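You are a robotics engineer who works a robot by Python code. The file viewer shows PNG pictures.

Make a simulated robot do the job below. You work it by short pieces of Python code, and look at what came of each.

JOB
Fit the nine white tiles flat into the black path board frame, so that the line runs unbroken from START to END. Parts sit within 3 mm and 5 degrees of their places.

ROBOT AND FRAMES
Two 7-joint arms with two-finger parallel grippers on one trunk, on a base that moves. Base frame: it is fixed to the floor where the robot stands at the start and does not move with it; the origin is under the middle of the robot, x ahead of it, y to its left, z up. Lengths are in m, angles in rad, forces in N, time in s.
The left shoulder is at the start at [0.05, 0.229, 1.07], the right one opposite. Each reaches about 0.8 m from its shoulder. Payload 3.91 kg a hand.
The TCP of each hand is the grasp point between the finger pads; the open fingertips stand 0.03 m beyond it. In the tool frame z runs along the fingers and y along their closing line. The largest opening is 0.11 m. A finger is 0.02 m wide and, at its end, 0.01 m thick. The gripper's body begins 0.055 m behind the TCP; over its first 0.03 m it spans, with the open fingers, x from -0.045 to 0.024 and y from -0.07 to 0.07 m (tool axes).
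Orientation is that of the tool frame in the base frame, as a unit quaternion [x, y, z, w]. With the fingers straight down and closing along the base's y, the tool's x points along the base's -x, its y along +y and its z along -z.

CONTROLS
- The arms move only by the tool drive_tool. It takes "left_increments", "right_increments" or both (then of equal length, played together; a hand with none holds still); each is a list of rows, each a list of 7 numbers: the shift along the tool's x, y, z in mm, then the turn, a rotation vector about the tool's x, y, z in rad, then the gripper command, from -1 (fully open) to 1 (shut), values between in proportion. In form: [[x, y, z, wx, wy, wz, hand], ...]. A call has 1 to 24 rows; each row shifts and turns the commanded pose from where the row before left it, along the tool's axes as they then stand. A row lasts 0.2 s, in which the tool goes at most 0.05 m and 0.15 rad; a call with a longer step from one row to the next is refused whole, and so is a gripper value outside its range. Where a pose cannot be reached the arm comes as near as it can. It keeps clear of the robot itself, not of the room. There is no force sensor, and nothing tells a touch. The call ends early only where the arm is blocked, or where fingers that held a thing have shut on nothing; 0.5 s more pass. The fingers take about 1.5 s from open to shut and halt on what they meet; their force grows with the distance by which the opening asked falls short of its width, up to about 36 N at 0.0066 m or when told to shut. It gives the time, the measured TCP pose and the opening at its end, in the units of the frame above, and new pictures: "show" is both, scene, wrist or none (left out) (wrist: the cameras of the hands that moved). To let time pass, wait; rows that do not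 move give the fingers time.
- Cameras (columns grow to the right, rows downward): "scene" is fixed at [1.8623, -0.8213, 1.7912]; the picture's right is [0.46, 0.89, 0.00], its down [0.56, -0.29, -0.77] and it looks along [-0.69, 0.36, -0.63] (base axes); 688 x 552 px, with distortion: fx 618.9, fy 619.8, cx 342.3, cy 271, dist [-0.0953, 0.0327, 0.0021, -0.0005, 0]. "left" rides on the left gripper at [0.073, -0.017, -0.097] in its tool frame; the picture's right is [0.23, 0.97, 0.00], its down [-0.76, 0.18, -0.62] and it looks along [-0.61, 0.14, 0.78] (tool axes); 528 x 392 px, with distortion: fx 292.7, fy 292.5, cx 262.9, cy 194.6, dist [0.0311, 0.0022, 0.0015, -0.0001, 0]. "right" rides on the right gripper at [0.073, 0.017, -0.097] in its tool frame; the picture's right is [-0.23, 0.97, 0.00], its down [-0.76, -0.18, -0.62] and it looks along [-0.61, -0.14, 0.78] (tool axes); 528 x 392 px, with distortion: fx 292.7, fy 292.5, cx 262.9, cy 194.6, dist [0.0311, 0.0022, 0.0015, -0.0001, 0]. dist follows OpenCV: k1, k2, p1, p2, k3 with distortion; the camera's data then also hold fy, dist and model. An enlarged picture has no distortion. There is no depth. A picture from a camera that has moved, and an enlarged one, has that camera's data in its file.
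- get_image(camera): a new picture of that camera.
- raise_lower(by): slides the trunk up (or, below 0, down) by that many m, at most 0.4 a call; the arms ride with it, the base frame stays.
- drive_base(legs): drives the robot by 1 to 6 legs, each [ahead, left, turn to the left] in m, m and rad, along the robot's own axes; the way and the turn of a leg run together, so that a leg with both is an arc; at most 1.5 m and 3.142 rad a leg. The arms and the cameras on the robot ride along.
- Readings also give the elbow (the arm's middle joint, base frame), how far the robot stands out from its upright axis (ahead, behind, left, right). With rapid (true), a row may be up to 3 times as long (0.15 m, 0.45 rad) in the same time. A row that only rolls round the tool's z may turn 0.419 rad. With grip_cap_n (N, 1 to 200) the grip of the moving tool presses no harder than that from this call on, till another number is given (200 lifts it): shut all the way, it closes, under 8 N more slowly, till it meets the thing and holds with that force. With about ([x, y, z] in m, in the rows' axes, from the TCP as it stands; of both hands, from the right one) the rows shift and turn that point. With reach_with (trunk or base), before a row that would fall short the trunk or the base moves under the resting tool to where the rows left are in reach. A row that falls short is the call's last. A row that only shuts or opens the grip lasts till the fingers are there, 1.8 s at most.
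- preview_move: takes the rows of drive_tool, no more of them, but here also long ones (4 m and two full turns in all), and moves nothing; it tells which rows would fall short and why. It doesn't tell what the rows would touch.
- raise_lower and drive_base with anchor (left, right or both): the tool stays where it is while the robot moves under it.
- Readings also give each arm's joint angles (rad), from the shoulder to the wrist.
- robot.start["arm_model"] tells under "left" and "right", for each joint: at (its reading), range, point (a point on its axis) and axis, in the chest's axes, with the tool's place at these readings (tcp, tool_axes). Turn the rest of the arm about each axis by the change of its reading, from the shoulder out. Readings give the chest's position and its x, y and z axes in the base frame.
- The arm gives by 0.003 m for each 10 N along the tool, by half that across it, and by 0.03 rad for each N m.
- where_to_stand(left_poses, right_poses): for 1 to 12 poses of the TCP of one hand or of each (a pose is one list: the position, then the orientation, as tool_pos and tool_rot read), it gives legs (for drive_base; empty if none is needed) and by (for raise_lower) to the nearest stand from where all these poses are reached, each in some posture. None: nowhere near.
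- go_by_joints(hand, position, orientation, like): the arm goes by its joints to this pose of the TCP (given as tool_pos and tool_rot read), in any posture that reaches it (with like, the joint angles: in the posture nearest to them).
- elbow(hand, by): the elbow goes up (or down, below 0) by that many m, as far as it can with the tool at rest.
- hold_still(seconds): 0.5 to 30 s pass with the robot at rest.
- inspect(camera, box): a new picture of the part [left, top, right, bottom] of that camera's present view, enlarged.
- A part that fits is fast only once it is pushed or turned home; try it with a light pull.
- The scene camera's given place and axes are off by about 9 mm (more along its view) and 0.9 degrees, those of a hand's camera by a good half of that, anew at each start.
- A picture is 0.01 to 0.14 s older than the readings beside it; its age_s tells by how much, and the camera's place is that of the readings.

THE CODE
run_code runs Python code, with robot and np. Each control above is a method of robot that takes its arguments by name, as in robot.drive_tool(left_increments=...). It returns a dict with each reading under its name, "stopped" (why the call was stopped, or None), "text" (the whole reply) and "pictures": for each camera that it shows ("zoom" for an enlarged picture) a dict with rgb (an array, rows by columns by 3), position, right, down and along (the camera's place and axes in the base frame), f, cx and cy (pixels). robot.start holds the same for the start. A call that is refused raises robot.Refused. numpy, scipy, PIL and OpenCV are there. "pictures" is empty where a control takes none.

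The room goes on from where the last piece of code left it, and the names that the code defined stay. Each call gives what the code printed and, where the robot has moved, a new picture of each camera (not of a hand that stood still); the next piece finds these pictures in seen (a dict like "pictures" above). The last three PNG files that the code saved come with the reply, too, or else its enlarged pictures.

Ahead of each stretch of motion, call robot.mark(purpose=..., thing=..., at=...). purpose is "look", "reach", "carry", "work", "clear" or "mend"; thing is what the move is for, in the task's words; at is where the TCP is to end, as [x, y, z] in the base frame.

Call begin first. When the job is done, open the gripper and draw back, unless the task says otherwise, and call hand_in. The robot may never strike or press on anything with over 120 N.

Request:
begin()

```text
The code runs in /workdir/runs/start0.
time_s: 0.0
left_tool_pos: [0.3702, 0.1904, 1.1582]
left_tool_rot: [-0.001, 1.0, 0.0, 0.001]
left_grip_width: 0.1102
left_joint angles: [2.189, 0.754, -1.442, 1.73, 2.152, -2.011, 1.141]
left_elbow: [0.244, 0.4281, 1.2081]
right_tool_pos: [0.3745, -0.182, 1.1685]
right_tool_rot: [0.0, 1.0, 0.0, 0.001]
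right_grip_width: 0.1099
right_joint angles: [2.224, 0.716, -1.466, 1.681, -0.976, 2.011, -2.012]
right_elbow: [0.2468, -0.4167, 1.2212]
trunk travel left (down, up): [-0.29, 0.213]
robot x, y, heading: [0.0008, 0.0017, 0.001]
stands out: [0.419, 0.295, 0.492, 0.482]
chest position: [-0.0009, 0.0011, 1.0707]
chest axes: [[1.0, 0.0, 0.0], [0.0, 1.0, 0.0], [0.0, 0.0, 1.0]]
at 0 s; pictures: scene, right, left
```

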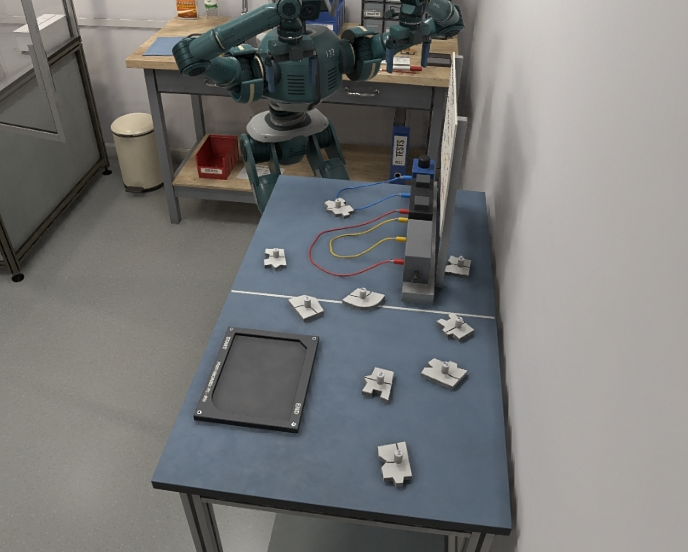

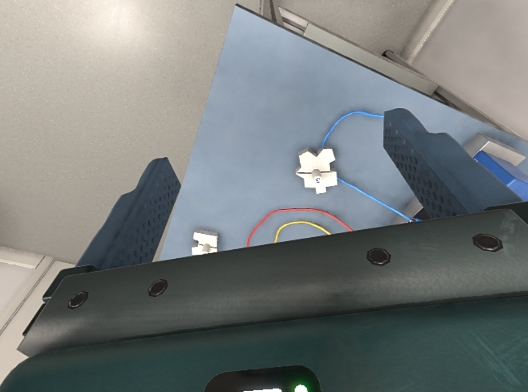

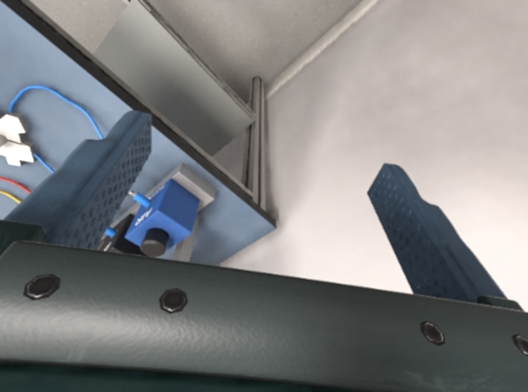

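```python
import json
print({k:(v if k!='pictures' else list(v)) for k,v in robot.start.items()})
for k,p in robot.start['pictures'].items():
    print(k,{a:b for a,b in p.items() if a!='rgb'})
r=robot.inspect(camera='scene',box=[180,310,340,440])
r=robot.inspect(camera='scene',box=[240,160,500,340])
r=robot.inspect(camera='scene',box=[340,300,500,500])
print(r['text'])
print({a:b for a,b in r['pictures']['zoom'].items() if a!='rgb'}, r['pictures']['zoom']['rgb'].shape)
```

```text
{'stopped': None, 'text': 'time_s: 0.0\nleft_tool_pos: [0.3702, 0.1904, 1.1582]\nleft_tool_rot: [-0.001, 1.0, 0.0, 0.001]\nleft_grip_width: 0.1102\nleft_joint angles: [2.189, 0.754, -1.442, 1.73, 2.152, -2.011, 1.141]\nleft_elbow: [0.244, 0.4281, 1.2081]\nright_tool_pos: [0.3745, -0.182, 1.1685]\nright_tool_rot: [0.0, 1.0, 0.0, 0.001]\nright_grip_width: 0.1099\nright_joint angles: [2.224, 0.716, -1.466, 1.681, -0.976, 2.011, -2.012]\nright_elbow: [0.2468, -0.4167, 1.2212]\ntrunk travel left (down, up): [-0.29, 0.213]\nrobot x, y, heading: [0.0008, 0.0017, 0.001]\nstands out: [0.419, 0.295, 0.492, 0.482]\nchest position: [-0.0009, 0.0011, 1.0707]\nchest axes: [[1.0, 0.0, 0.0], [0.0, 1.0, 0.0], [0.0, 0.0, 1.0]]', 'time_s': 0.0, 'left_tool_pos': [0.3702, 0.1904, 1.1582], 'left_tool_rot': [-0.001, 1.0, 0.0, 0.001], 'left_grip_width': 0.1102, 'left_joint angles': [2.189, 0.754, -1.442, 1.73, 2.152, -2.011, 1.141], 'left_elbow': [0.244, 0.4281, 1.2081], 'right_tool_pos': [0.3745, -0.182, 1.1685], 'right_tool_rot': [0.0, 1.0, 0.0, 0.001], 'right_grip_width': 0.1099, 'right_joint angles': [2.224, 0.716, -1.466, 1.681, -0.976, 2.011, -2.012], 'right_elbow': [0.2468, -0.4167, 1.2212], 'trunk travel left (down, up)': [-0.29, 0.213], 'robot x, y, heading': [0.0008, 0.0017, 0.001], 'stands out': [0.419, 0.295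, 0.492, 0.482], 'chest position': [-0.0009, 0.0011, 1.0707], 'chest axes': [[1.0, 0.0, 0.0], [0.0, 1.0, 0.0], [0.0, 0.0, 1.0]], 'pictures': ['scene', 'right', 'left'], 'arm_model': {'left': {'at': [2.18952, 0.75381, -1.44094, 1.72945, 2.15199, -2.0101, 1.14179], 'range': [[-1.15192, 2.96706], [-0.40143, 2.56563], [-2.56563, 2.56563], [0.03491, 2.51327], [-2.86234, 2.86234], [-2.00713, 2.00713], [-3.00197, 3.00197]], 'point': [[0.05, 0.1646, 0.0], [0.05, 0.229, 0.0], [0.1052, 0.2926, 0.0393], [0.2437, 0.4267, 0.1411], [0.2932, 0.359, 0.1919], [0.3703, 0.1913, 0.2788], [0.3703, 0.1913, 0.2238]], 'axis': [[0.0, -1.0, 0.0], [-0.5799, 0.0, 0.8147], [-0.594, -0.6844, -0.4228], [0.6472, -0.0944, -0.7565], [-0.378, 0.822, -0.4259], [-0.9086, -0.4176, 0.0004], [0.0001, 0.0009, 1.0]], 'slides': [False, False, False, False, False, False, False], 'tcp': [0.3703, 0.1912, 0.0888], 'tool_axes': [[-1.0, -0.0018, 0.0001], [-0.0018, 1.0, -0.0009], [-0.0001, -0.0009, -1.0]]}, 'right': {'at': [2.22285, 0.71541, -1.46677, 1.68093, -0.97512, 2.00992, -2.01236], 'range': [[-1.15192, 2.96706], [-0.40143, 2.56563], [-2.56563, 2.56563], [0.03491, 2.51327], [-2.86234, 2.86234], [-2.00713, 2.00713], [-3.00197, 3.00197]], 'point': [[0.05, -0.1646, 0.0], [0.05, -0.229, 0.0], [0.1058, -0.29, 0.0426], [0.2451, -0.4173, 0.1516], [0.2952, -0.3501, 0.2025], [0.3741, -0.1832, 0.2893], [0.3741, -0.1832, 0.2343]], 'axis': [[0.0, -1.0, 0.0], [0.6068, 0.0, -0.7948], [0.6, -0.6559, 0.4581], [-0.6577, -0.0784, 0.7492], [0.3867, 0.8183, 0.4252], [-0.9041, 0.4273, -0.0001], [0.0001, -0.0001, -1.0]], 'slides': [False, False, False, False, False, False, False], 'tcp': [0.3741, -0.1832, 0.0993], 'tool_axes': [[-1.0, 0.0, -0.0001], [0.0, 1.0, -0.0001], [0.0001, -0.0001, -1.0]]}}}
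scene {'position': array([ 1.8623, -0.8213,  1.7912]), 'right': array([0.4648, 0.8854, 0.    ]), 'down': array([ 0.5599, -0.2939, -0.7747]), 'along': array([-0.6859,  0.3601, -0.6323]), 'f': 618.9, 'cx': 342.3, 'cy': 271.0, 'fy': 619.8, 'dist': array([-0.0953,  0.0327,  0.0021, -0.0005,  0.    ]), 'model': 'radial', 'age_s': 0.084}
right {'position': array([ 0.3021, -0.1664,  1.2668]), 'right': array([2.263e-01, 9.741e-01, 2.000e-04]), 'down': array([ 0.7613, -0.1769,  0.6238]), 'along': array([ 0.6076, -0.1409, -0.7816]), 'f': 292.7, 'cx': 262.9, 'cy': 194.6, 'fy': 292.5, 'dist': array([ 0.0311,  0.0022,  0.0015, -0.0001,  0.    ]), 'model': 'radial', 'age_s': 0.076}
left {'position': array([0.2974, 0.1735, 1.2559]), 'right': array([-0.2296,  0.9732, -0.0014]), 'down': array([0.7614, 0.1806, 0.6225]), 'along': array([ 0.6062,  0.1419, -0.7826]), 'f': 292.7, 'cx': 262.9, 'cy': 194.6, 'fy': 292.5, 'dist': array([ 0.0311,  0.0022,  0.0015, -0.0001,  0.    ]), 'model': 'radial', 'age_s': 0.078}
2.69 times; it has an f, cx and cy of its own
{'position': array([ 1.8623, -0.8213,  1.7912]), 'right': array([0.4648, 0.8854, 0.    ]), 'down': array([ 0.5599, -0.2939, -0.7747]), 'along': array([-0.6859,  0.3601, -0.6323]), 'f': 1666.8, 'cx': 130.9, 'cy': -78.1, 'age_s': 0.084} (548, 688, 3)
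at 0 s; pictures: 002_zoom.png, 003_zoom.png, 004_zoom.png
```

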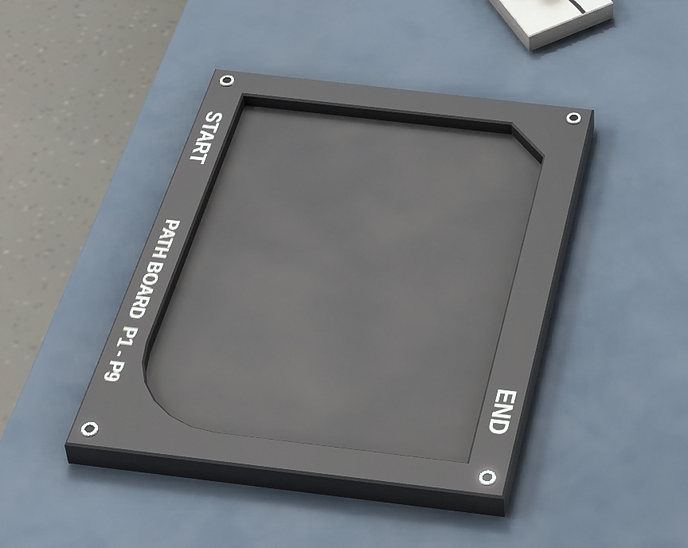

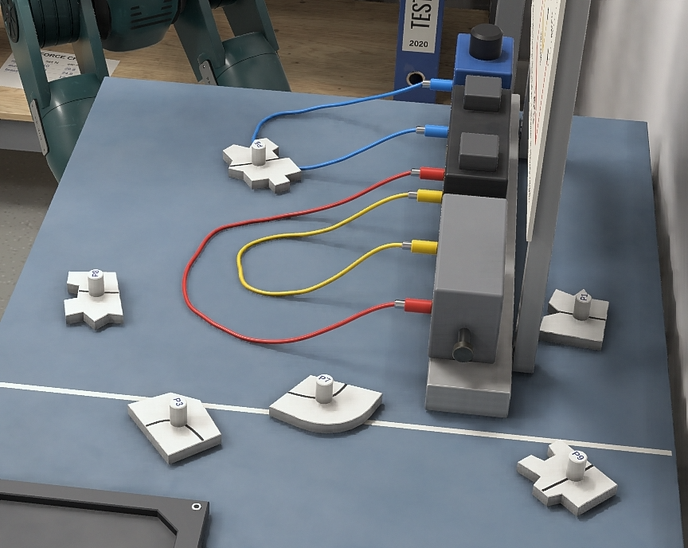

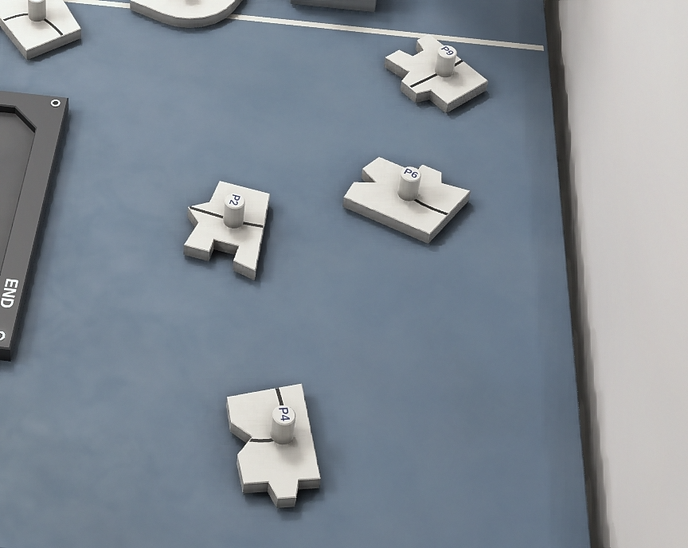

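```python
import cv2
from PIL import Image
from scipy.spatial.transform import Rotation as Rot
def camK(p):
    return np.array([[p['f'],0,p['cx']],[0,p.get('fy',p['f']),p['cy']],[0,0,1.]])
def camR(p):
    R=np.array([p['right'],p['down'],p['along']],float)
    u,s,vt=np.linalg.svd(R); return u@vt
def ray(p,uv):
    uv=np.array(uv,float).reshape(-1,1,2)
    n=cv2.undistortPoints(uv,camK(p),np.array(p.get('dist',np.zeros(5)),float)).reshape(-1,2)
    d=np.c_[n,np.ones(len(n))]@camR(p)
    return d/np.linalg.norm(d,axis=1)[:,None]
def onz(p,uv,z):
    d=ray(p,uv); o=np.array(p['position'])
    return o+d*((z-o[2])/d[:,2])[:,None]
def proj(p,X):
    X=np.array(X,float).reshape(-1,3)
    c=(X-p['position'])@camR(p).T
    x=c[:,0]/c[:,2];y=c[:,1]/c[:,2]
    k=np.array(p.get('dist',np.zeros(5)),float)
    r2=x*x+y*y; a=1+k[0]*r2+k[1]*r2*r2+k[4]*r2**3
    xd=x*a+2*k[2]*x*y+k[3]*(r2+2*x*x); yd=y*a+k[2]*(r2+2*y*y)+2*k[3]*x*y
    return np.c_[p['f']*xd+p['cx'],p.get('fy',p['f'])*yd+p['cy']]
def tri(obs):
    A=np.zeros((3,3));b=np.zeros(3)
    for p,uv in obs:
        d=ray(p,uv)[0];M=np.eye(3)-np.outer(d,d);A+=M;b+=M@p['position']
    X=np.linalg.solve(A,b)
    return X,[float(np.linalg.norm(np.cross(X-p['position'],ray(p,uv)[0]))) for p,uv in obs]
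S0=robot.start['pictures']['scene'];R0=robot.start['pictures']['right'];L0=robot.start['pictures']['left']
print('corner',tri([(S0,(279.5,175.5)),(R0,(237,5))]))
print('corner2',tri([(S0,(484.5,192)),(L0,(276,226))]))
print('P5 knob',tri([(S0,(337.5,200.5)),(R0,(319,179))]))
def zoom(cam,c,w):
    h=w*(552/688 if cam=='scene' else 392/528)
    return robot.inspect(camera=cam,box=[int(c[0]-w/2),int(c[1]-h/2),int(c[0]+w/2),int(c[1]+h/2)])['pictures']['zoom']
cs={5:(339,207),8:(275,257),1:(458,265),3:(306,307),7:(363,298),9:(455,326),6:(444,373),2:(378,383),4:(395,463)}
ZS={k:zoom('scene',c,80) for k,c in cs.items()}
for k in ZS: print(k,ZS[k]['f'],ZS[k]['rgb'].shape)
ks=sorted(ZS)
m=np.vstack([np.hstack([ZS[k]['rgb'][30:520,80:610] for k in ks[i*3:i*3+3]]) for i in range(3)])
Image.fromarray(m).save('tiles.png')
```

```text
corner (array([ 0.33381156, -0.21964779,  0.83204845]), [0.01277021969677978, 0.012770219696779711])
corner2 (array([0.68757566, 0.282095  , 0.83237674]), [0.013302008517009708, 0.013302008517009849])
P5 knob (array([ 0.5900062 , -0.15313583,  0.87336947]), [0.014133376481323368, 0.014133376481323399])
5 5197.1 (548, 688, 3)
8 5210.7 (548, 688, 3)
1 5183.5 (548, 688, 3)
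3 5217.7 (548, 688, 3)
7 5217.7 (548, 688, 3)
9 5183.5 (548, 688, 3)
6 5149.9 (548, 688, 3)
2 5170.0 (548, 688, 3)
4 5070.8 (548, 688, 3)
at 0 s; pictures: tiles.png
```

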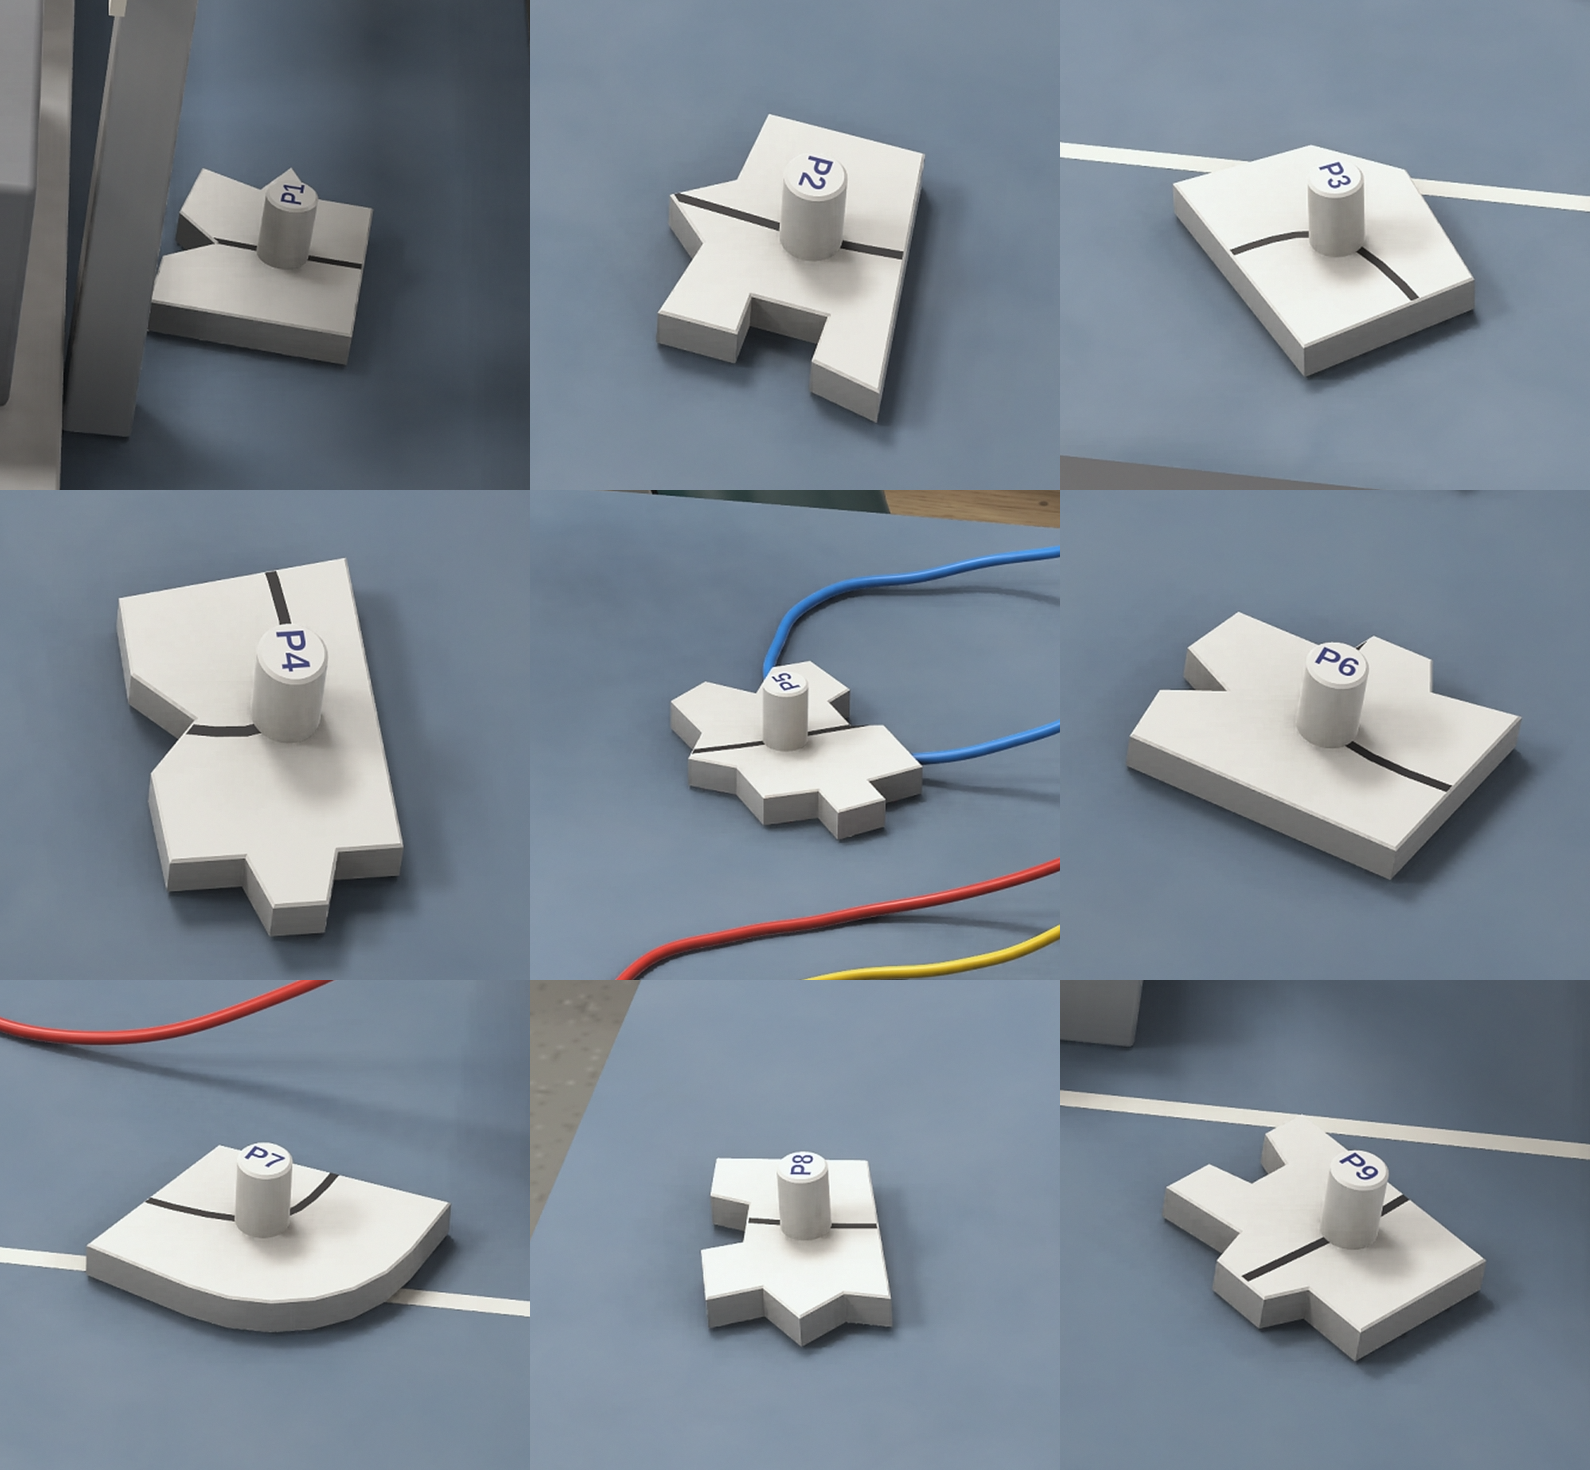

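```python
def ortho(p,c,half,res,z,ang=0,hy=None):
    hy=hy or half
    nx=int(round(2*half/res));ny=int(round(2*hy/res))
    u,v=np.meshgrid((np.arange(nx)-nx/2)*res,-(np.arange(ny)-ny/2)*res)
    ca,sa=np.cos(ang),np.sin(ang)
    X=np.stack([c[0]+ca*u-sa*v,c[1]+sa*u+ca*v,np.full_like(u,z)],-1)
    uv=proj(p,X).reshape(ny,nx,2).astype(np.float32)
    return cv2.remap(p['rgb'],uv[...,0],uv[...,1],cv2.INTER_CUBIC)
tc=onz(S0,[(279.5,175.5),(484.5,192),(510.5,529),(152,481)],0.832);print(tc)
for i in range(4):
    d=tc[(i+1)%4]-tc[i];print(np.linalg.norm(d),np.degrees(np.arctan2(d[1],d[0])))
for k in ks: print(k,onz(S0,[cs[k]],0.845))
print('frame',onz(S0,[(229,326),(319,336),(298,428),(194,416)],0.847))
Image.fromarray(ortho(S0,(0.8,-0.4),1.0,0.002,0.832)).save('top.png')
a=robot.inspect(camera='scene',box=[0,0,344,276])['pictures']['zoom']
b=robot.inspect(camera='scene',box=[344,0,688,276])['pictures']['zoom']
c=robot.inspect(camera='scene',box=[0,276,344,552])['pictures']['zoom']
d=robot.inspect(camera='scene',box=[344,276,688,552])['pictures']['zoom']
Q0=[a,b,c,d]
print([x['rgb'].shape for x in Q0])
Image.fromarray(np.vstack([np.hstack([a['rgb'][:540,:680],b['rgb'][:540,:680]]),np.hstack([c['rgb'][:540,:680],d['rgb'][:540,:680]])])).save('all.png')
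e=robot.inspect(camera='scene',box=[380,40,520,320])['pictures']['zoom'];ZP0=e
Image.fromarray(e['rgb']).resize((e['rgb'].shape[1]*2,e['rgb'].shape[0]*2)).save('panel.png')
```

```text
[[ 0.32765281 -0.23093338  0.832     ]
 [ 0.69145011  0.26410104  0.832     ]
 [ 1.54384436 -0.34113964  0.832     ]
 [ 1.18108412 -0.84056228  0.832     ]]
0.6143350484896452 53.68809623153559
1.0454148666635408 -35.37657366773161
0.6172665245558918 -125.99312541723624
1.0488052264387746 144.46076144010848
1 [[ 0.94722846 -0.01995336  0.845     ]]
2 [[ 1.17941415 -0.38276745  0.845     ]]
3 [[ 0.91144077 -0.41467958  0.845     ]]
4 [[ 1.35227917 -0.44849708  0.845     ]]
5 [[ 0.58349745 -0.16027953  0.845     ]]
6 [[ 1.2192997  -0.25166602  0.845     ]]
7 [[ 0.94464599 -0.28587485  0.845     ]]
8 [[ 0.70924592 -0.40519631  0.845     ]]
9 [[ 1.11865578 -0.15233572  0.845     ]]
frame [[ 0.89084004 -0.59059947  0.847     ]
 [ 1.00929738 -0.42977506  0.847     ]
 [ 1.20569482 -0.5690581   0.847     ]
 [ 1.09050664 -0.73246336  0.847     ]]
[(548, 688, 3), (548, 688, 3), (548, 688, 3), (548, 688, 3)]
at 0 s; pictures: top.png, all.png, panel.png
```

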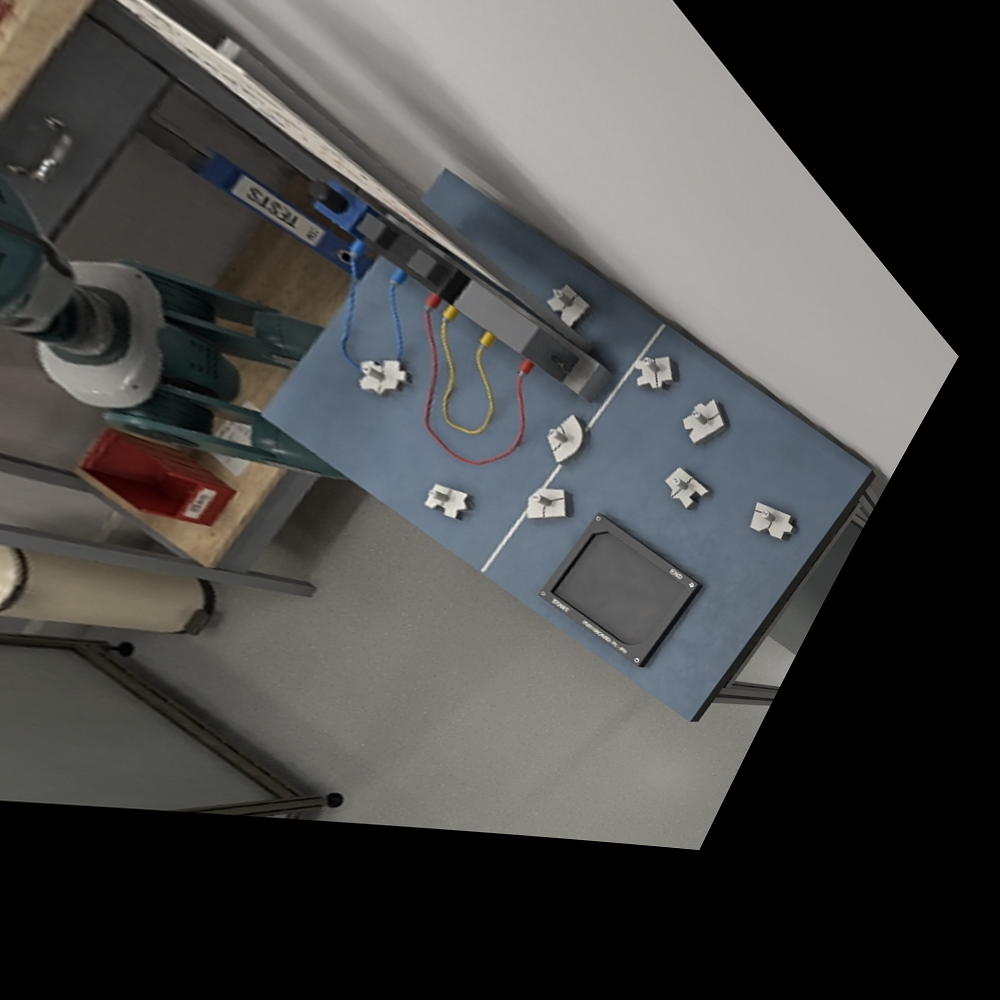

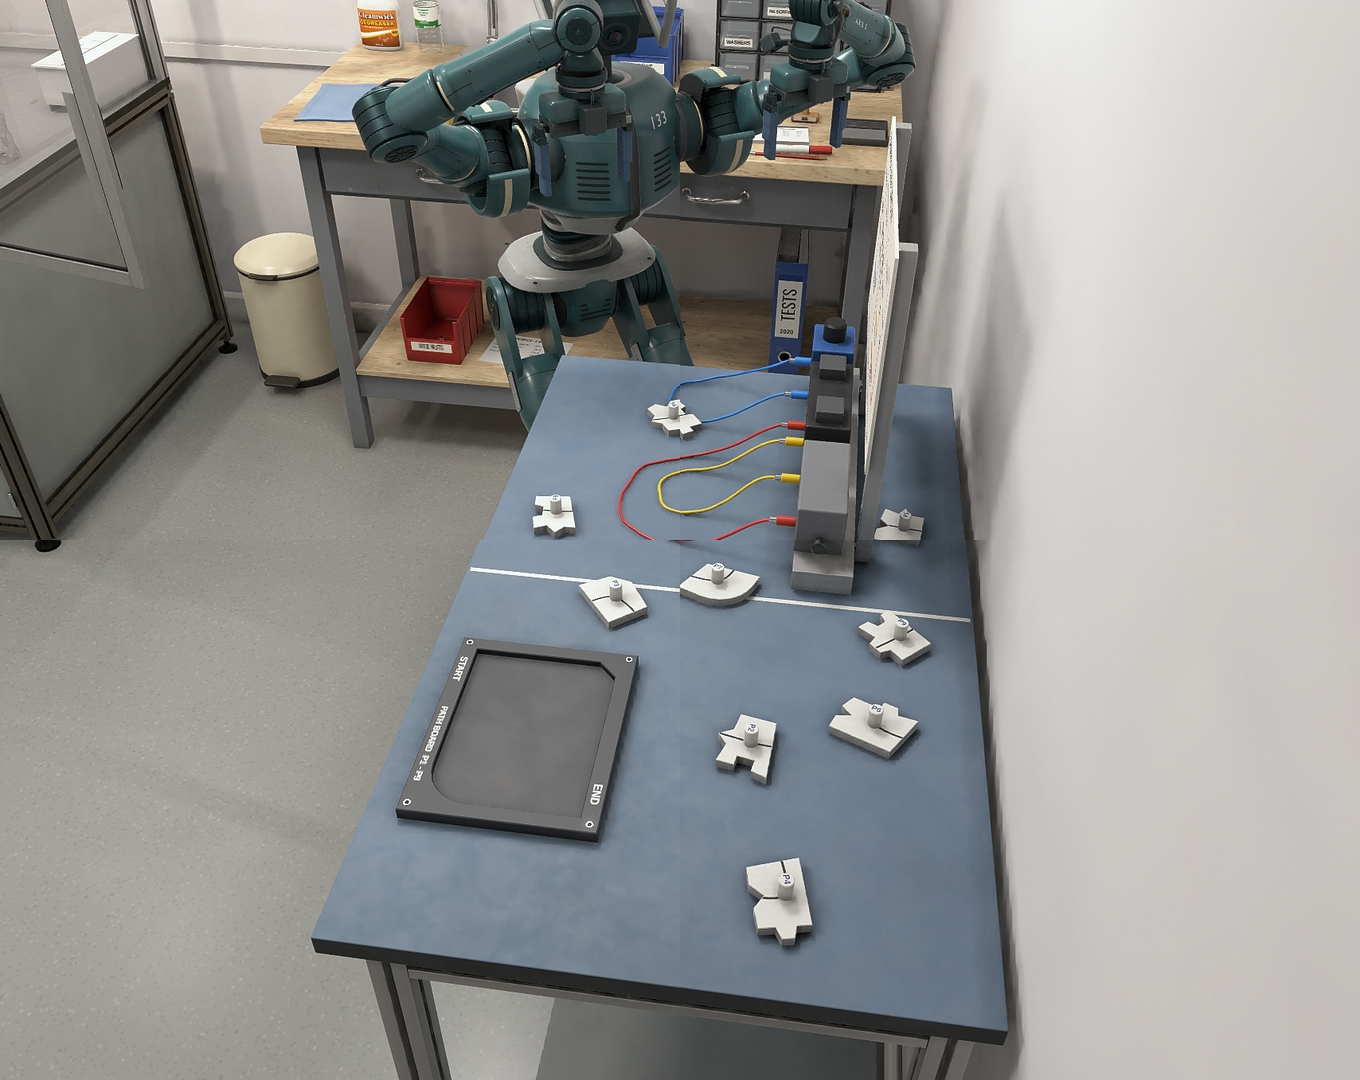

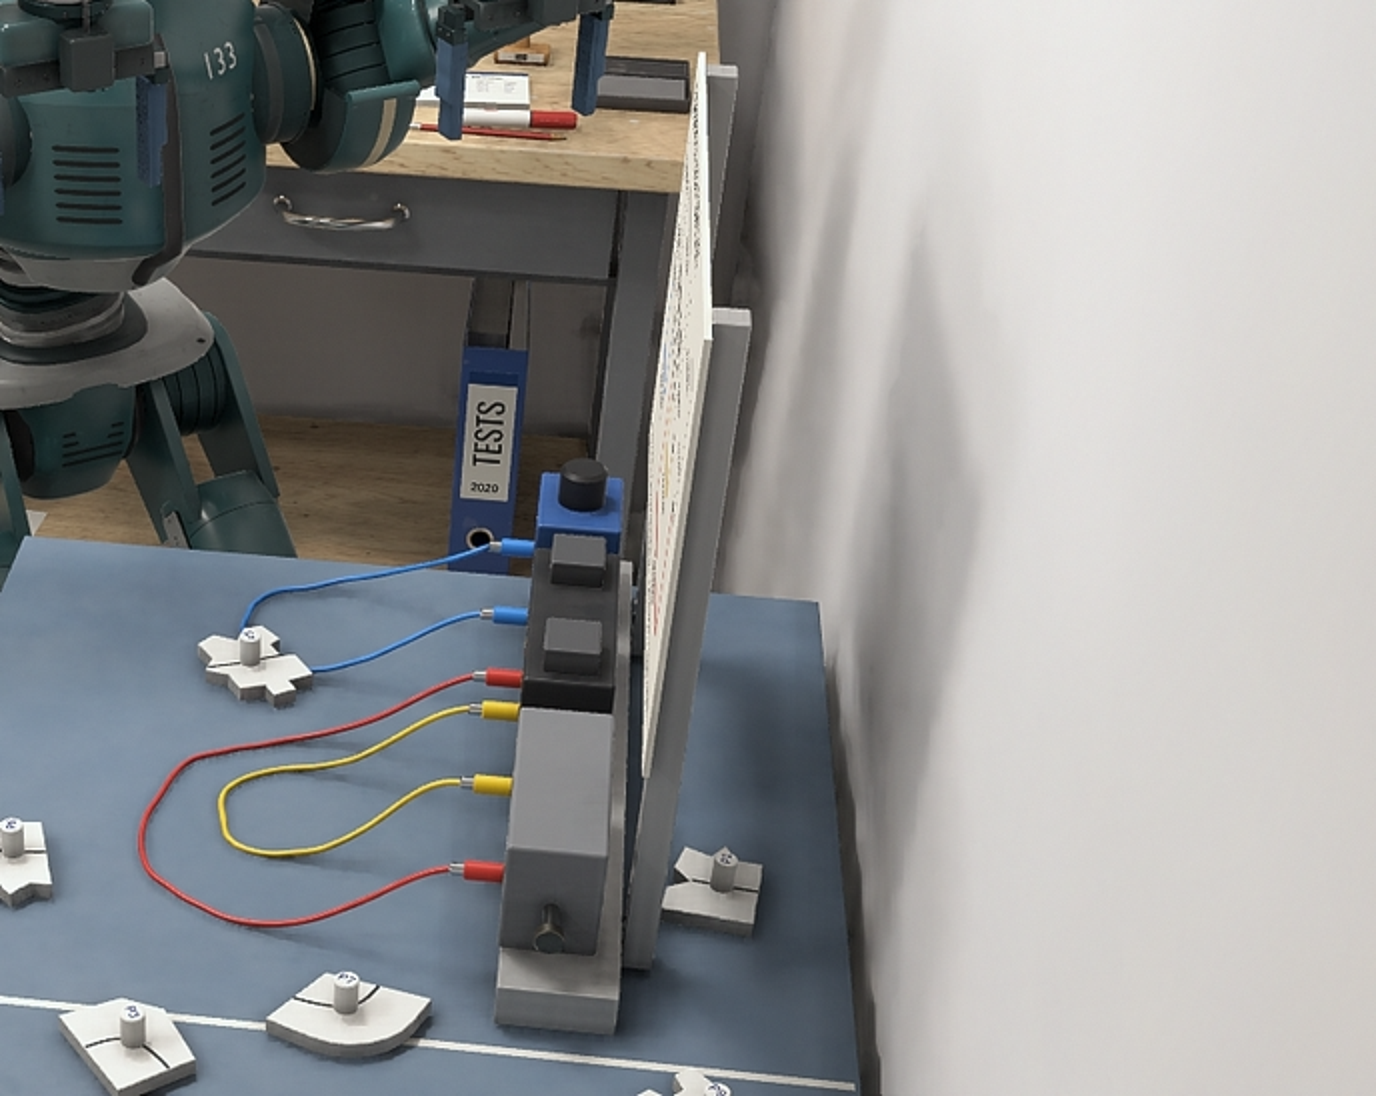

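```python
TA=np.radians(-35.6);TO=np.array([0.3277,-0.2309])
RT=np.array([[np.cos(TA),-np.sin(TA),0],[np.sin(TA),np.cos(TA),0],[0,0,1]])
def toT(X): return (np.array(X,float)-np.r_[TO,0])@RT
def frT(X): return np.array(X,float)@RT.T+np.r_[TO,0]
ims=[]
for k in ks:
    c=onz(S0,[cs[k]],0.844)[0]
    im=ortho(ZS[k],c,0.06,0.00025,0.844,TA).copy()
    cv2.putText(im,'P%d'%k,(10,30),0,1,(255,255,0),2)
    ims.append(im);print(k,toT(c))
Image.fromarray(np.vstack([np.hstack(ims[i*3:i*3+3]) for i in range(3)])).save('tiles.png')
ZF=robot.inspect(camera='scene',box=[188,320,326,438])['pictures']['zoom']
Image.fromarray(ortho(ZF,frT([0.79,0.135,0]),0.14,0.00025,0.847,TA,0.12)).save('frame.png')
```

```text
1 [0.37966282 0.53228827 0.844     ]
2 [0.78007833 0.37227555 0.844     ]
3 [0.58055511 0.19014203 0.844     ]
4 [0.95908673 0.41950931 0.844     ]
5 [0.16537371 0.20610842 0.844     ]
6 [0.73614577 0.50222972 0.844     ]
7 [0.5325234  0.31433388 0.844     ]
8 [0.41045031 0.08003437 0.844     ]
9 [0.59634207 0.52443156 0.844     ]
at 0 s; pictures: tiles.png, frame.png
```

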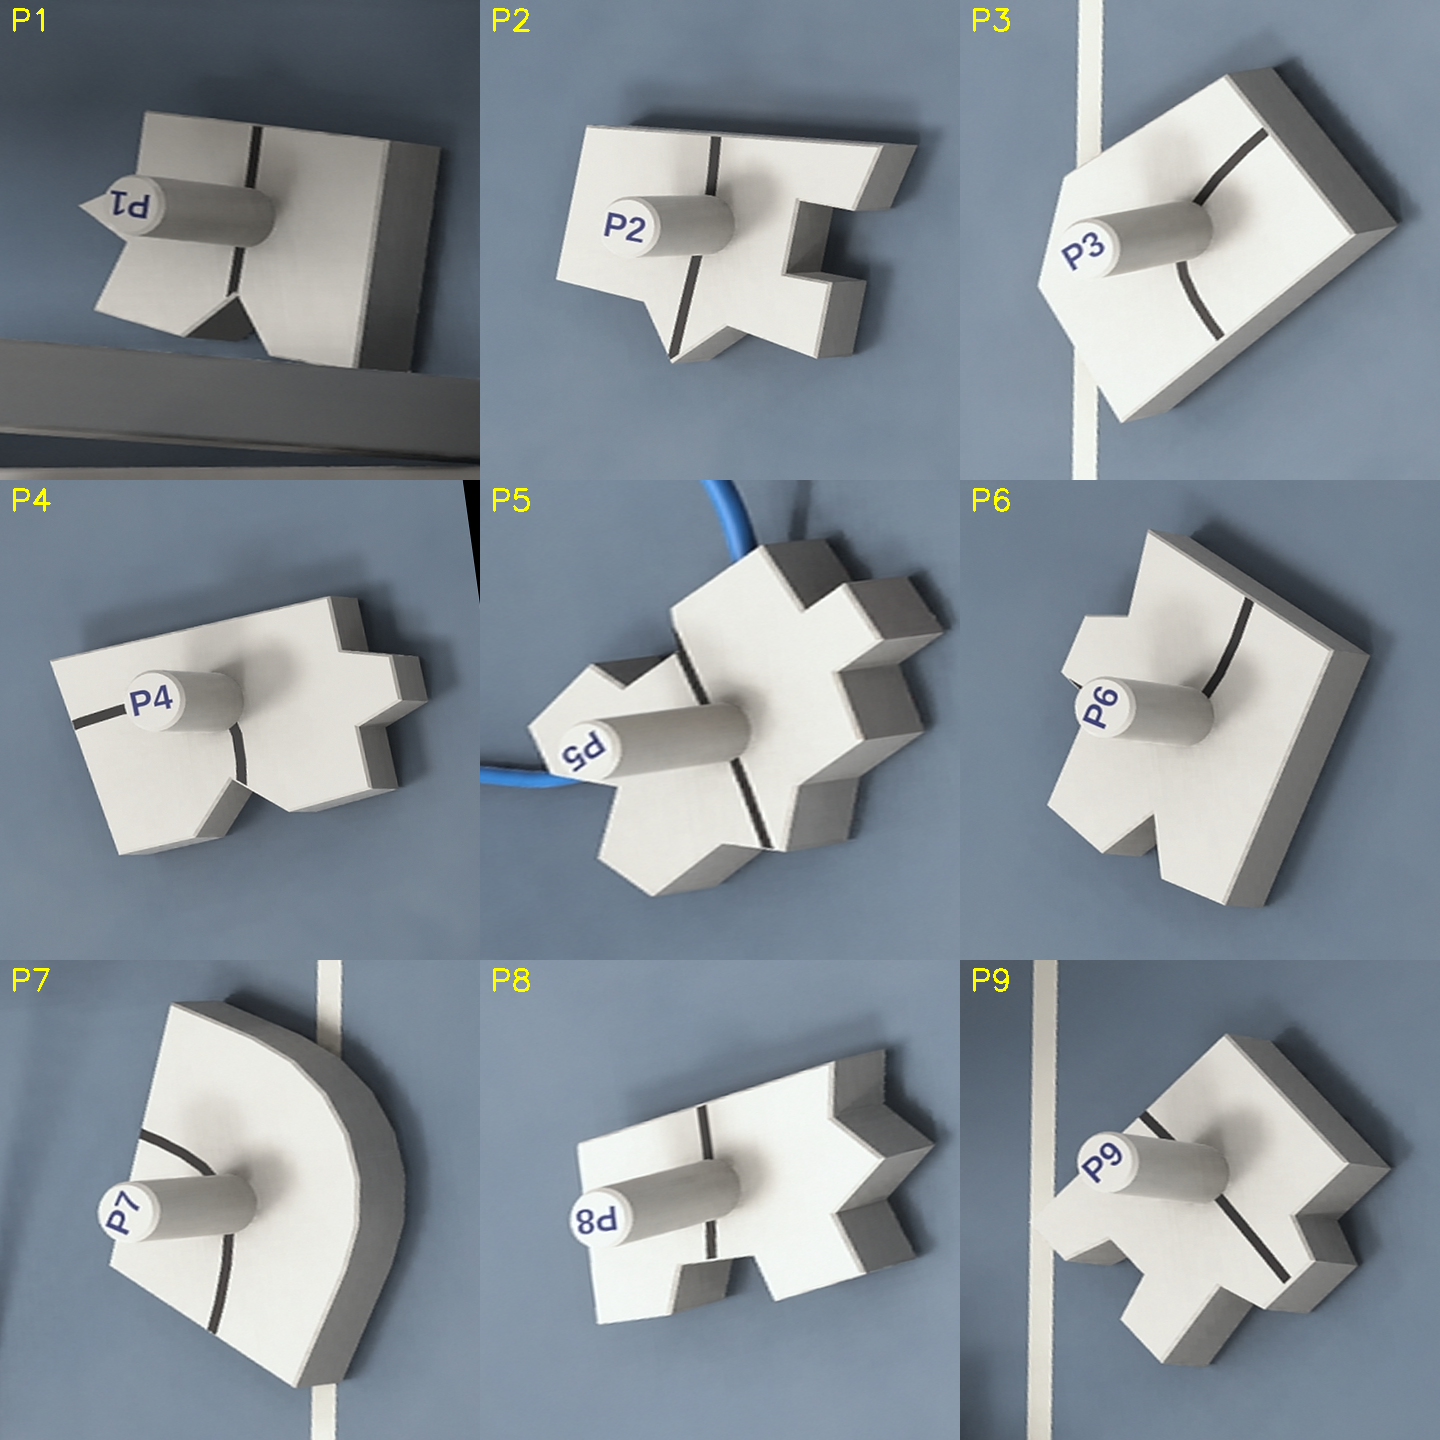

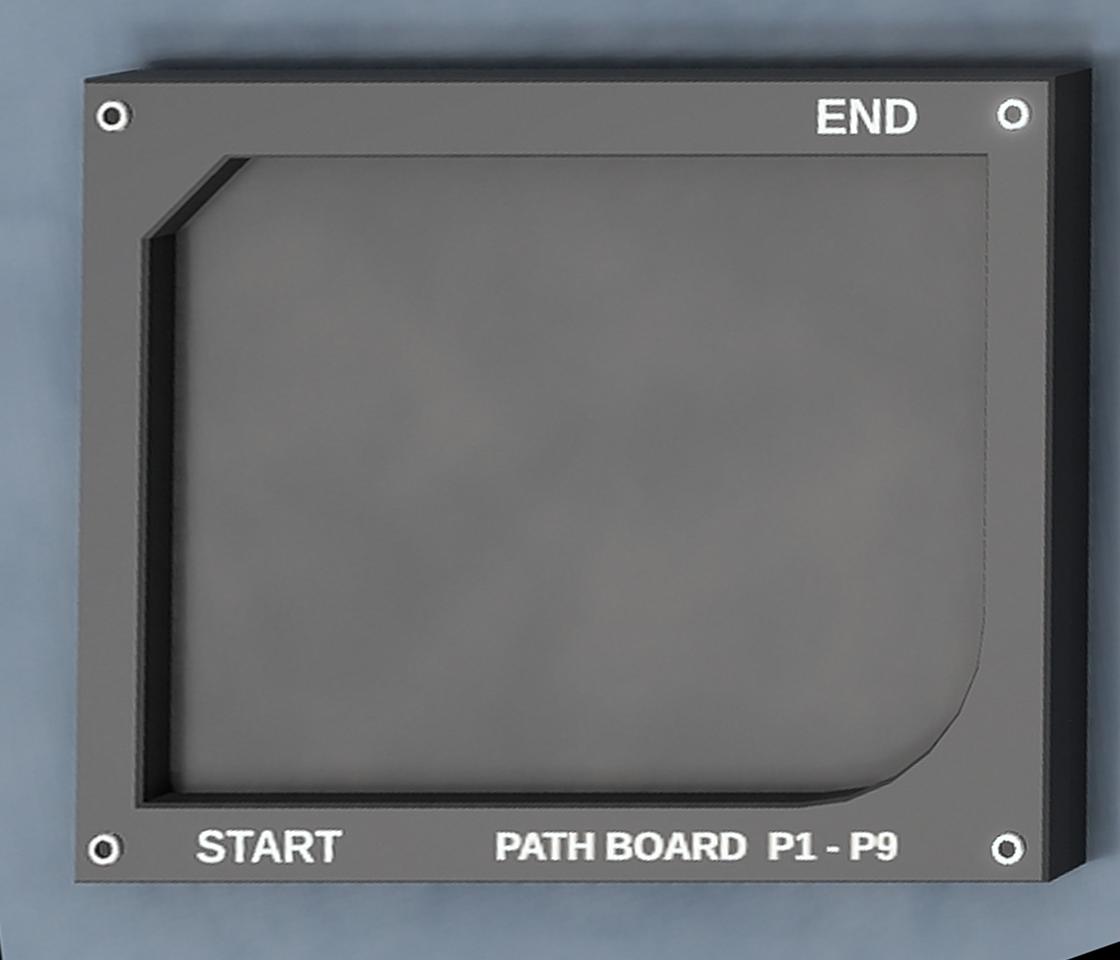

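```python
from scipy.ndimage import map_coordinates, gaussian_filter1d
from scipy.optimize import least_squares
np.set_printoptions(precision=4,suppress=True,linewidth=160)
def edge_at(p,uv,nrm,search,pol=0,tw=2,sig=0.8,minstr=3,prefer=0):
    # uv (n,2), nrm (n,2): returns offset, strength
    if 'fl' not in p: p['fl']=p['rgb'].astype(np.float32)
    im=p['fl'];st=0.25
    s=np.arange(-search-3,search+3+1e-6,st);t=np.arange(-tw,tw+1)
    tan=np.c_[-nrm[:,1],nrm[:,0]]
    P=uv[:,None,None,:]+s[None,:,None,None]*nrm[:,None,None,:]+t[None,None,:,None]*tan[:,None,None,:]
    H,W=im.shape[:2]
    ok=((P[...,0]>=0)&(P[...,0]<=W-1)&(P[...,1]>=0)&(P[...,1]<=H-1)).all((1,2))
    pr=np.stack([map_coordinates(im[...,c],[P[...,1],P[...,0]],order=1,mode='nearest').mean(2) for c in range(3)],-1)
    g=gaussian_filter1d(pr,sig/st,axis=1,order=1)/st
    G=np.sqrt((g**2).mean(-1))
    if pol: G=G*(np.sign(g.sum(-1))==pol)
    Gm=G.copy();Gm[:,np.abs(s)>search]=0
    pk=np.zeros_like(G,bool);pk[:,1:-1]=(G[:,1:-1]>=G[:,:-2])&(G[:,1:-1]>=G[:,2:])
    Gm=Gm*pk
    if prefer: Gm=Gm*np.exp(-0.5*(s/prefer)**2)
    i=np.clip(Gm.argmax(1),1,len(s)-2);r=np.arange(len(uv))
    a,b,c=G[r,i-1],G[r,i],G[r,i+1]
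    off=s[i]+st*np.clip(0.5*(a-c)/np.minimum(a-2*b+c,-1e-9),-1,1)
    ok&=(b>minstr)&(Gm.max(1)>0)
    return off,b,ok
def seg_obs(p,A,B,search,pol=0,step=6,marg=0.08,**kw):
    a,b=proj(p,[A,B]);L=np.linalg.norm(b-a);n=max(3,int(L/step))
    t=np.linspace(marg,1-marg,n);X=np.array(A)+t[:,None]*(np.array(B)-np.array(A))
    uv=proj(p,X);d=(b-a)/L;nrm=np.tile([d[1],-d[0]],(n,1))
    off,st,ok=edge_at(p,uv,nrm,search,pol,**kw)
    return (uv+off[:,None]*nrm)[ok]
def norm_xy(p,uv): return np.c_[(uv[:,0]-p['cx'])/p['f'],(uv[:,1]-p['cy'])/p['f'],np.ones(len(uv))]
# mosaic of scene zooms over the table
MZ=[]
for x0 in range(130,530,135):
    for y0 in range(20,552,106):
        MZ.append(robot.inspect(camera='scene',box=[x0,y0,x0+140,min(552,y0+112)])['pictures']['zoom']) if y0<500 else None
print(len(MZ))
tobs=[]
for i in range(4):
    pts=[norm_xy(p,seg_obs(p,tc[i],tc[(i+1)%4],8,marg=0.02)) for p in MZ]
    pts=np.vstack(pts)
    # ransac line
    best=None;rng=np.random.default_rng(0)
    for it in range(300):
        a,b=pts[rng.choice(len(pts),2,replace=False)];l=np.cross(a,b);l/=np.linalg.norm(l[:2])
        inl=np.abs(pts@l)<0.6/3000
        if best is None or inl.sum()>best.sum(): best=inl
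    q=pts[best];l=np.linalg.svd(q,full_matrices=False)[2][-1];l/=np.linalg.norm(l[:2])
    print(i,len(pts),best.sum(),(q@l).std()*3000)
    tobs.append(l)
vu=np.cross(tobs[1],tobs[3]);vv=np.cross(tobs[0],tobs[2]);vu/=np.linalg.norm(vu);vv/=np.linalg.norm(vv)
Rg=camR(S0)
vu*=np.sign((vu@Rg)@RT[:,0]);vv*=np.sign((vv@Rg)@RT[:,1])
print(vu@Rg@RT,vv@Rg@RT,np.degrees(np.arccos(vu@vv)))
```

```text
15
0 149 128 0.11583330777665427
1 290 198 0.3465101312946091
2 300 300 0.030178200157008558
3 284 282 0.12327392934401411
[1.     0.0029 0.0065] [-0.0029  0.9999 -0.0149] 90.00497956883717
at 0 s; pictures: 032_zoom.png, 033_zoom.png, 034_zoom.png
```

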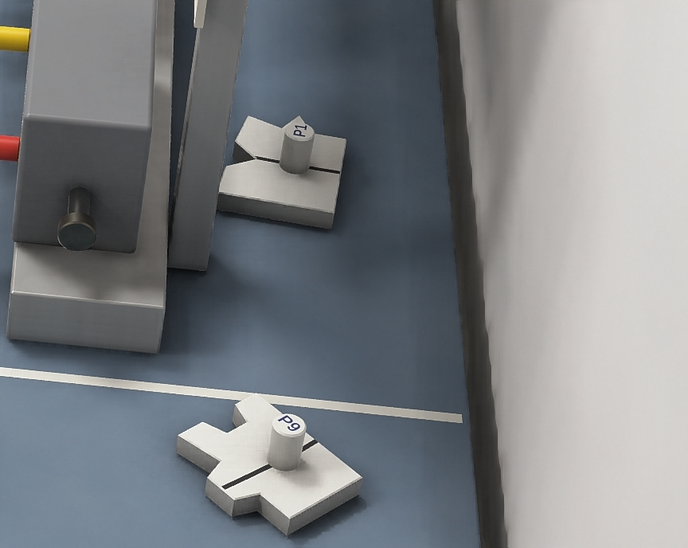

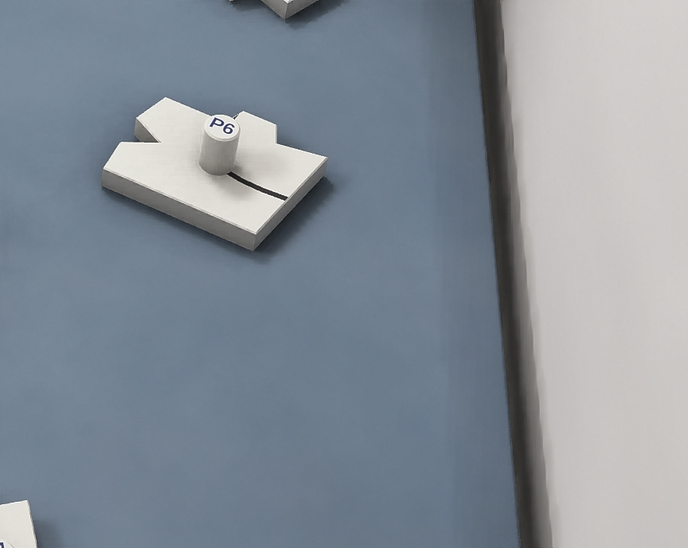

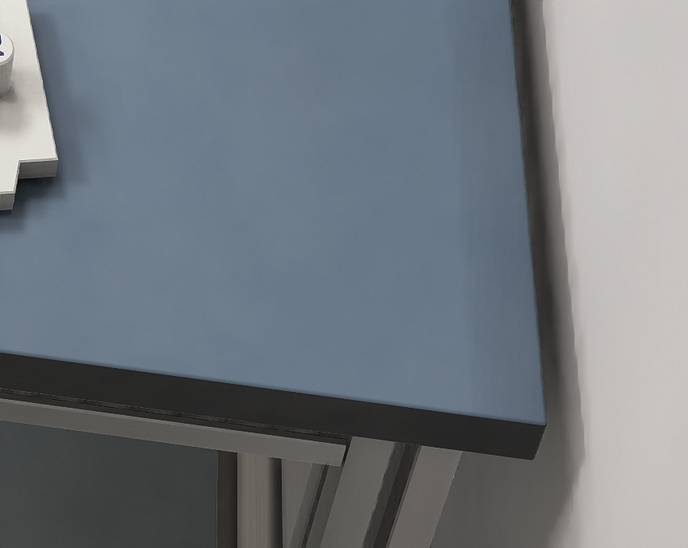

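```python
vz=np.cross(vu,vv);Rs=np.c_[vu,vv,vz];u_,s_,vt_=np.linalg.svd(Rs);Rs=u_@vt_   # cam <- W
c0=np.cross(tobs[0],tobs[3]);c0/=c0[2];d0=c0@Rs
HS=0.96
def scpos(): return -d0*(HS/-d0[2])
def SW(p):
    q=dict(p);q['position']=scpos();q['right'],q['down'],q['along']=Rs;return q
print(scpos())
for i in range(4):
    c=np.cross(tobs[i],tobs[(i+1)%4]);c/=c[2];d=c@Rs;print(scpos()+d*(-HS/d[2]))
ZR5=zoom('right',(317,170),90)
ZRa=robot.inspect(camera='right',box=[140,0,528,288])['pictures']['zoom']
ZR8=zoom('right',(205,240),90)
ZLa=robot.inspect(camera='left',box=[0,60,290,275])['pictures']['zoom']
Image.fromarray(np.hstack([ZR5['rgb'],ZR8['rgb']])).save('a.png')
Image.fromarray(ZRa['rgb']).resize((ZRa['rgb'].shape[1]*2,ZRa['rgb'].shape[0]*2),Image.BICUBIC).save('b.png')
Image.fromarray(ZLa['rgb']).resize((ZLa['rgb'].shape[1]*2,ZLa['rgb'].shape[0]*2),Image.BICUBIC).save('c.png')
for z in (ZR5,ZRa,ZR8,ZLa): print({a:b for a,b in z.items() if a!='rgb'},z['rgb'].shape)
```

```text
[1.6134 0.3981 0.96  ]
[-0.      0.6225  0.    ]
[1.0645 0.6224 0.    ]
[ 1.0645 -0.      0.    ]
[0. 0. 0.]
{'position': array([ 0.3021, -0.1664,  1.2668]), 'right': array([0.2263, 0.9741, 0.0002]), 'down': array([ 0.7613, -0.1769,  0.6238]), 'along': array([ 0.6076, -0.1409, -0.7816]), 'f': 1716.6, 'cx': -52.3, 'cy': 343.5, 'age_s': 0.076} (393, 528, 3)
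{'position': array([ 0.3021, -0.1664,  1.2668]), 'right': array([0.2263, 0.9741, 0.0002]), 'down': array([ 0.7613, -0.1769,  0.6238]), 'along': array([ 0.6076, -0.1409, -0.7816]), 'f': 403.2, 'cx': 170.0, 'cy': 264.8, 'age_s': 0.076} (393, 528, 3)
{'position': array([ 0.3021, -0.1664,  1.2668]), 'right': array([0.2263, 0.9741, 0.0002]), 'down': array([ 0.7613, -0.1769,  0.6238]), 'along': array([ 0.6076, -0.1409, -0.7816]), 'f': 1720.7, 'cx': 602.9, 'cy': -66.7, 'age_s': 0.076} (393, 528, 3)
{'position': array([0.2974, 0.1735, 1.2559]), 'right': array([-0.2296,  0.9732, -0.0014]), 'down': array([0.7614, 0.1806, 0.6225]), 'along': array([ 0.6062,  0.1419, -0.7826]), 'f': 536.8, 'cx': 474.2, 'cy': 245.7, 'age_s': 0.078} (393, 528, 3)
at 0 s; pictures: a.png, b.png, c.png
```

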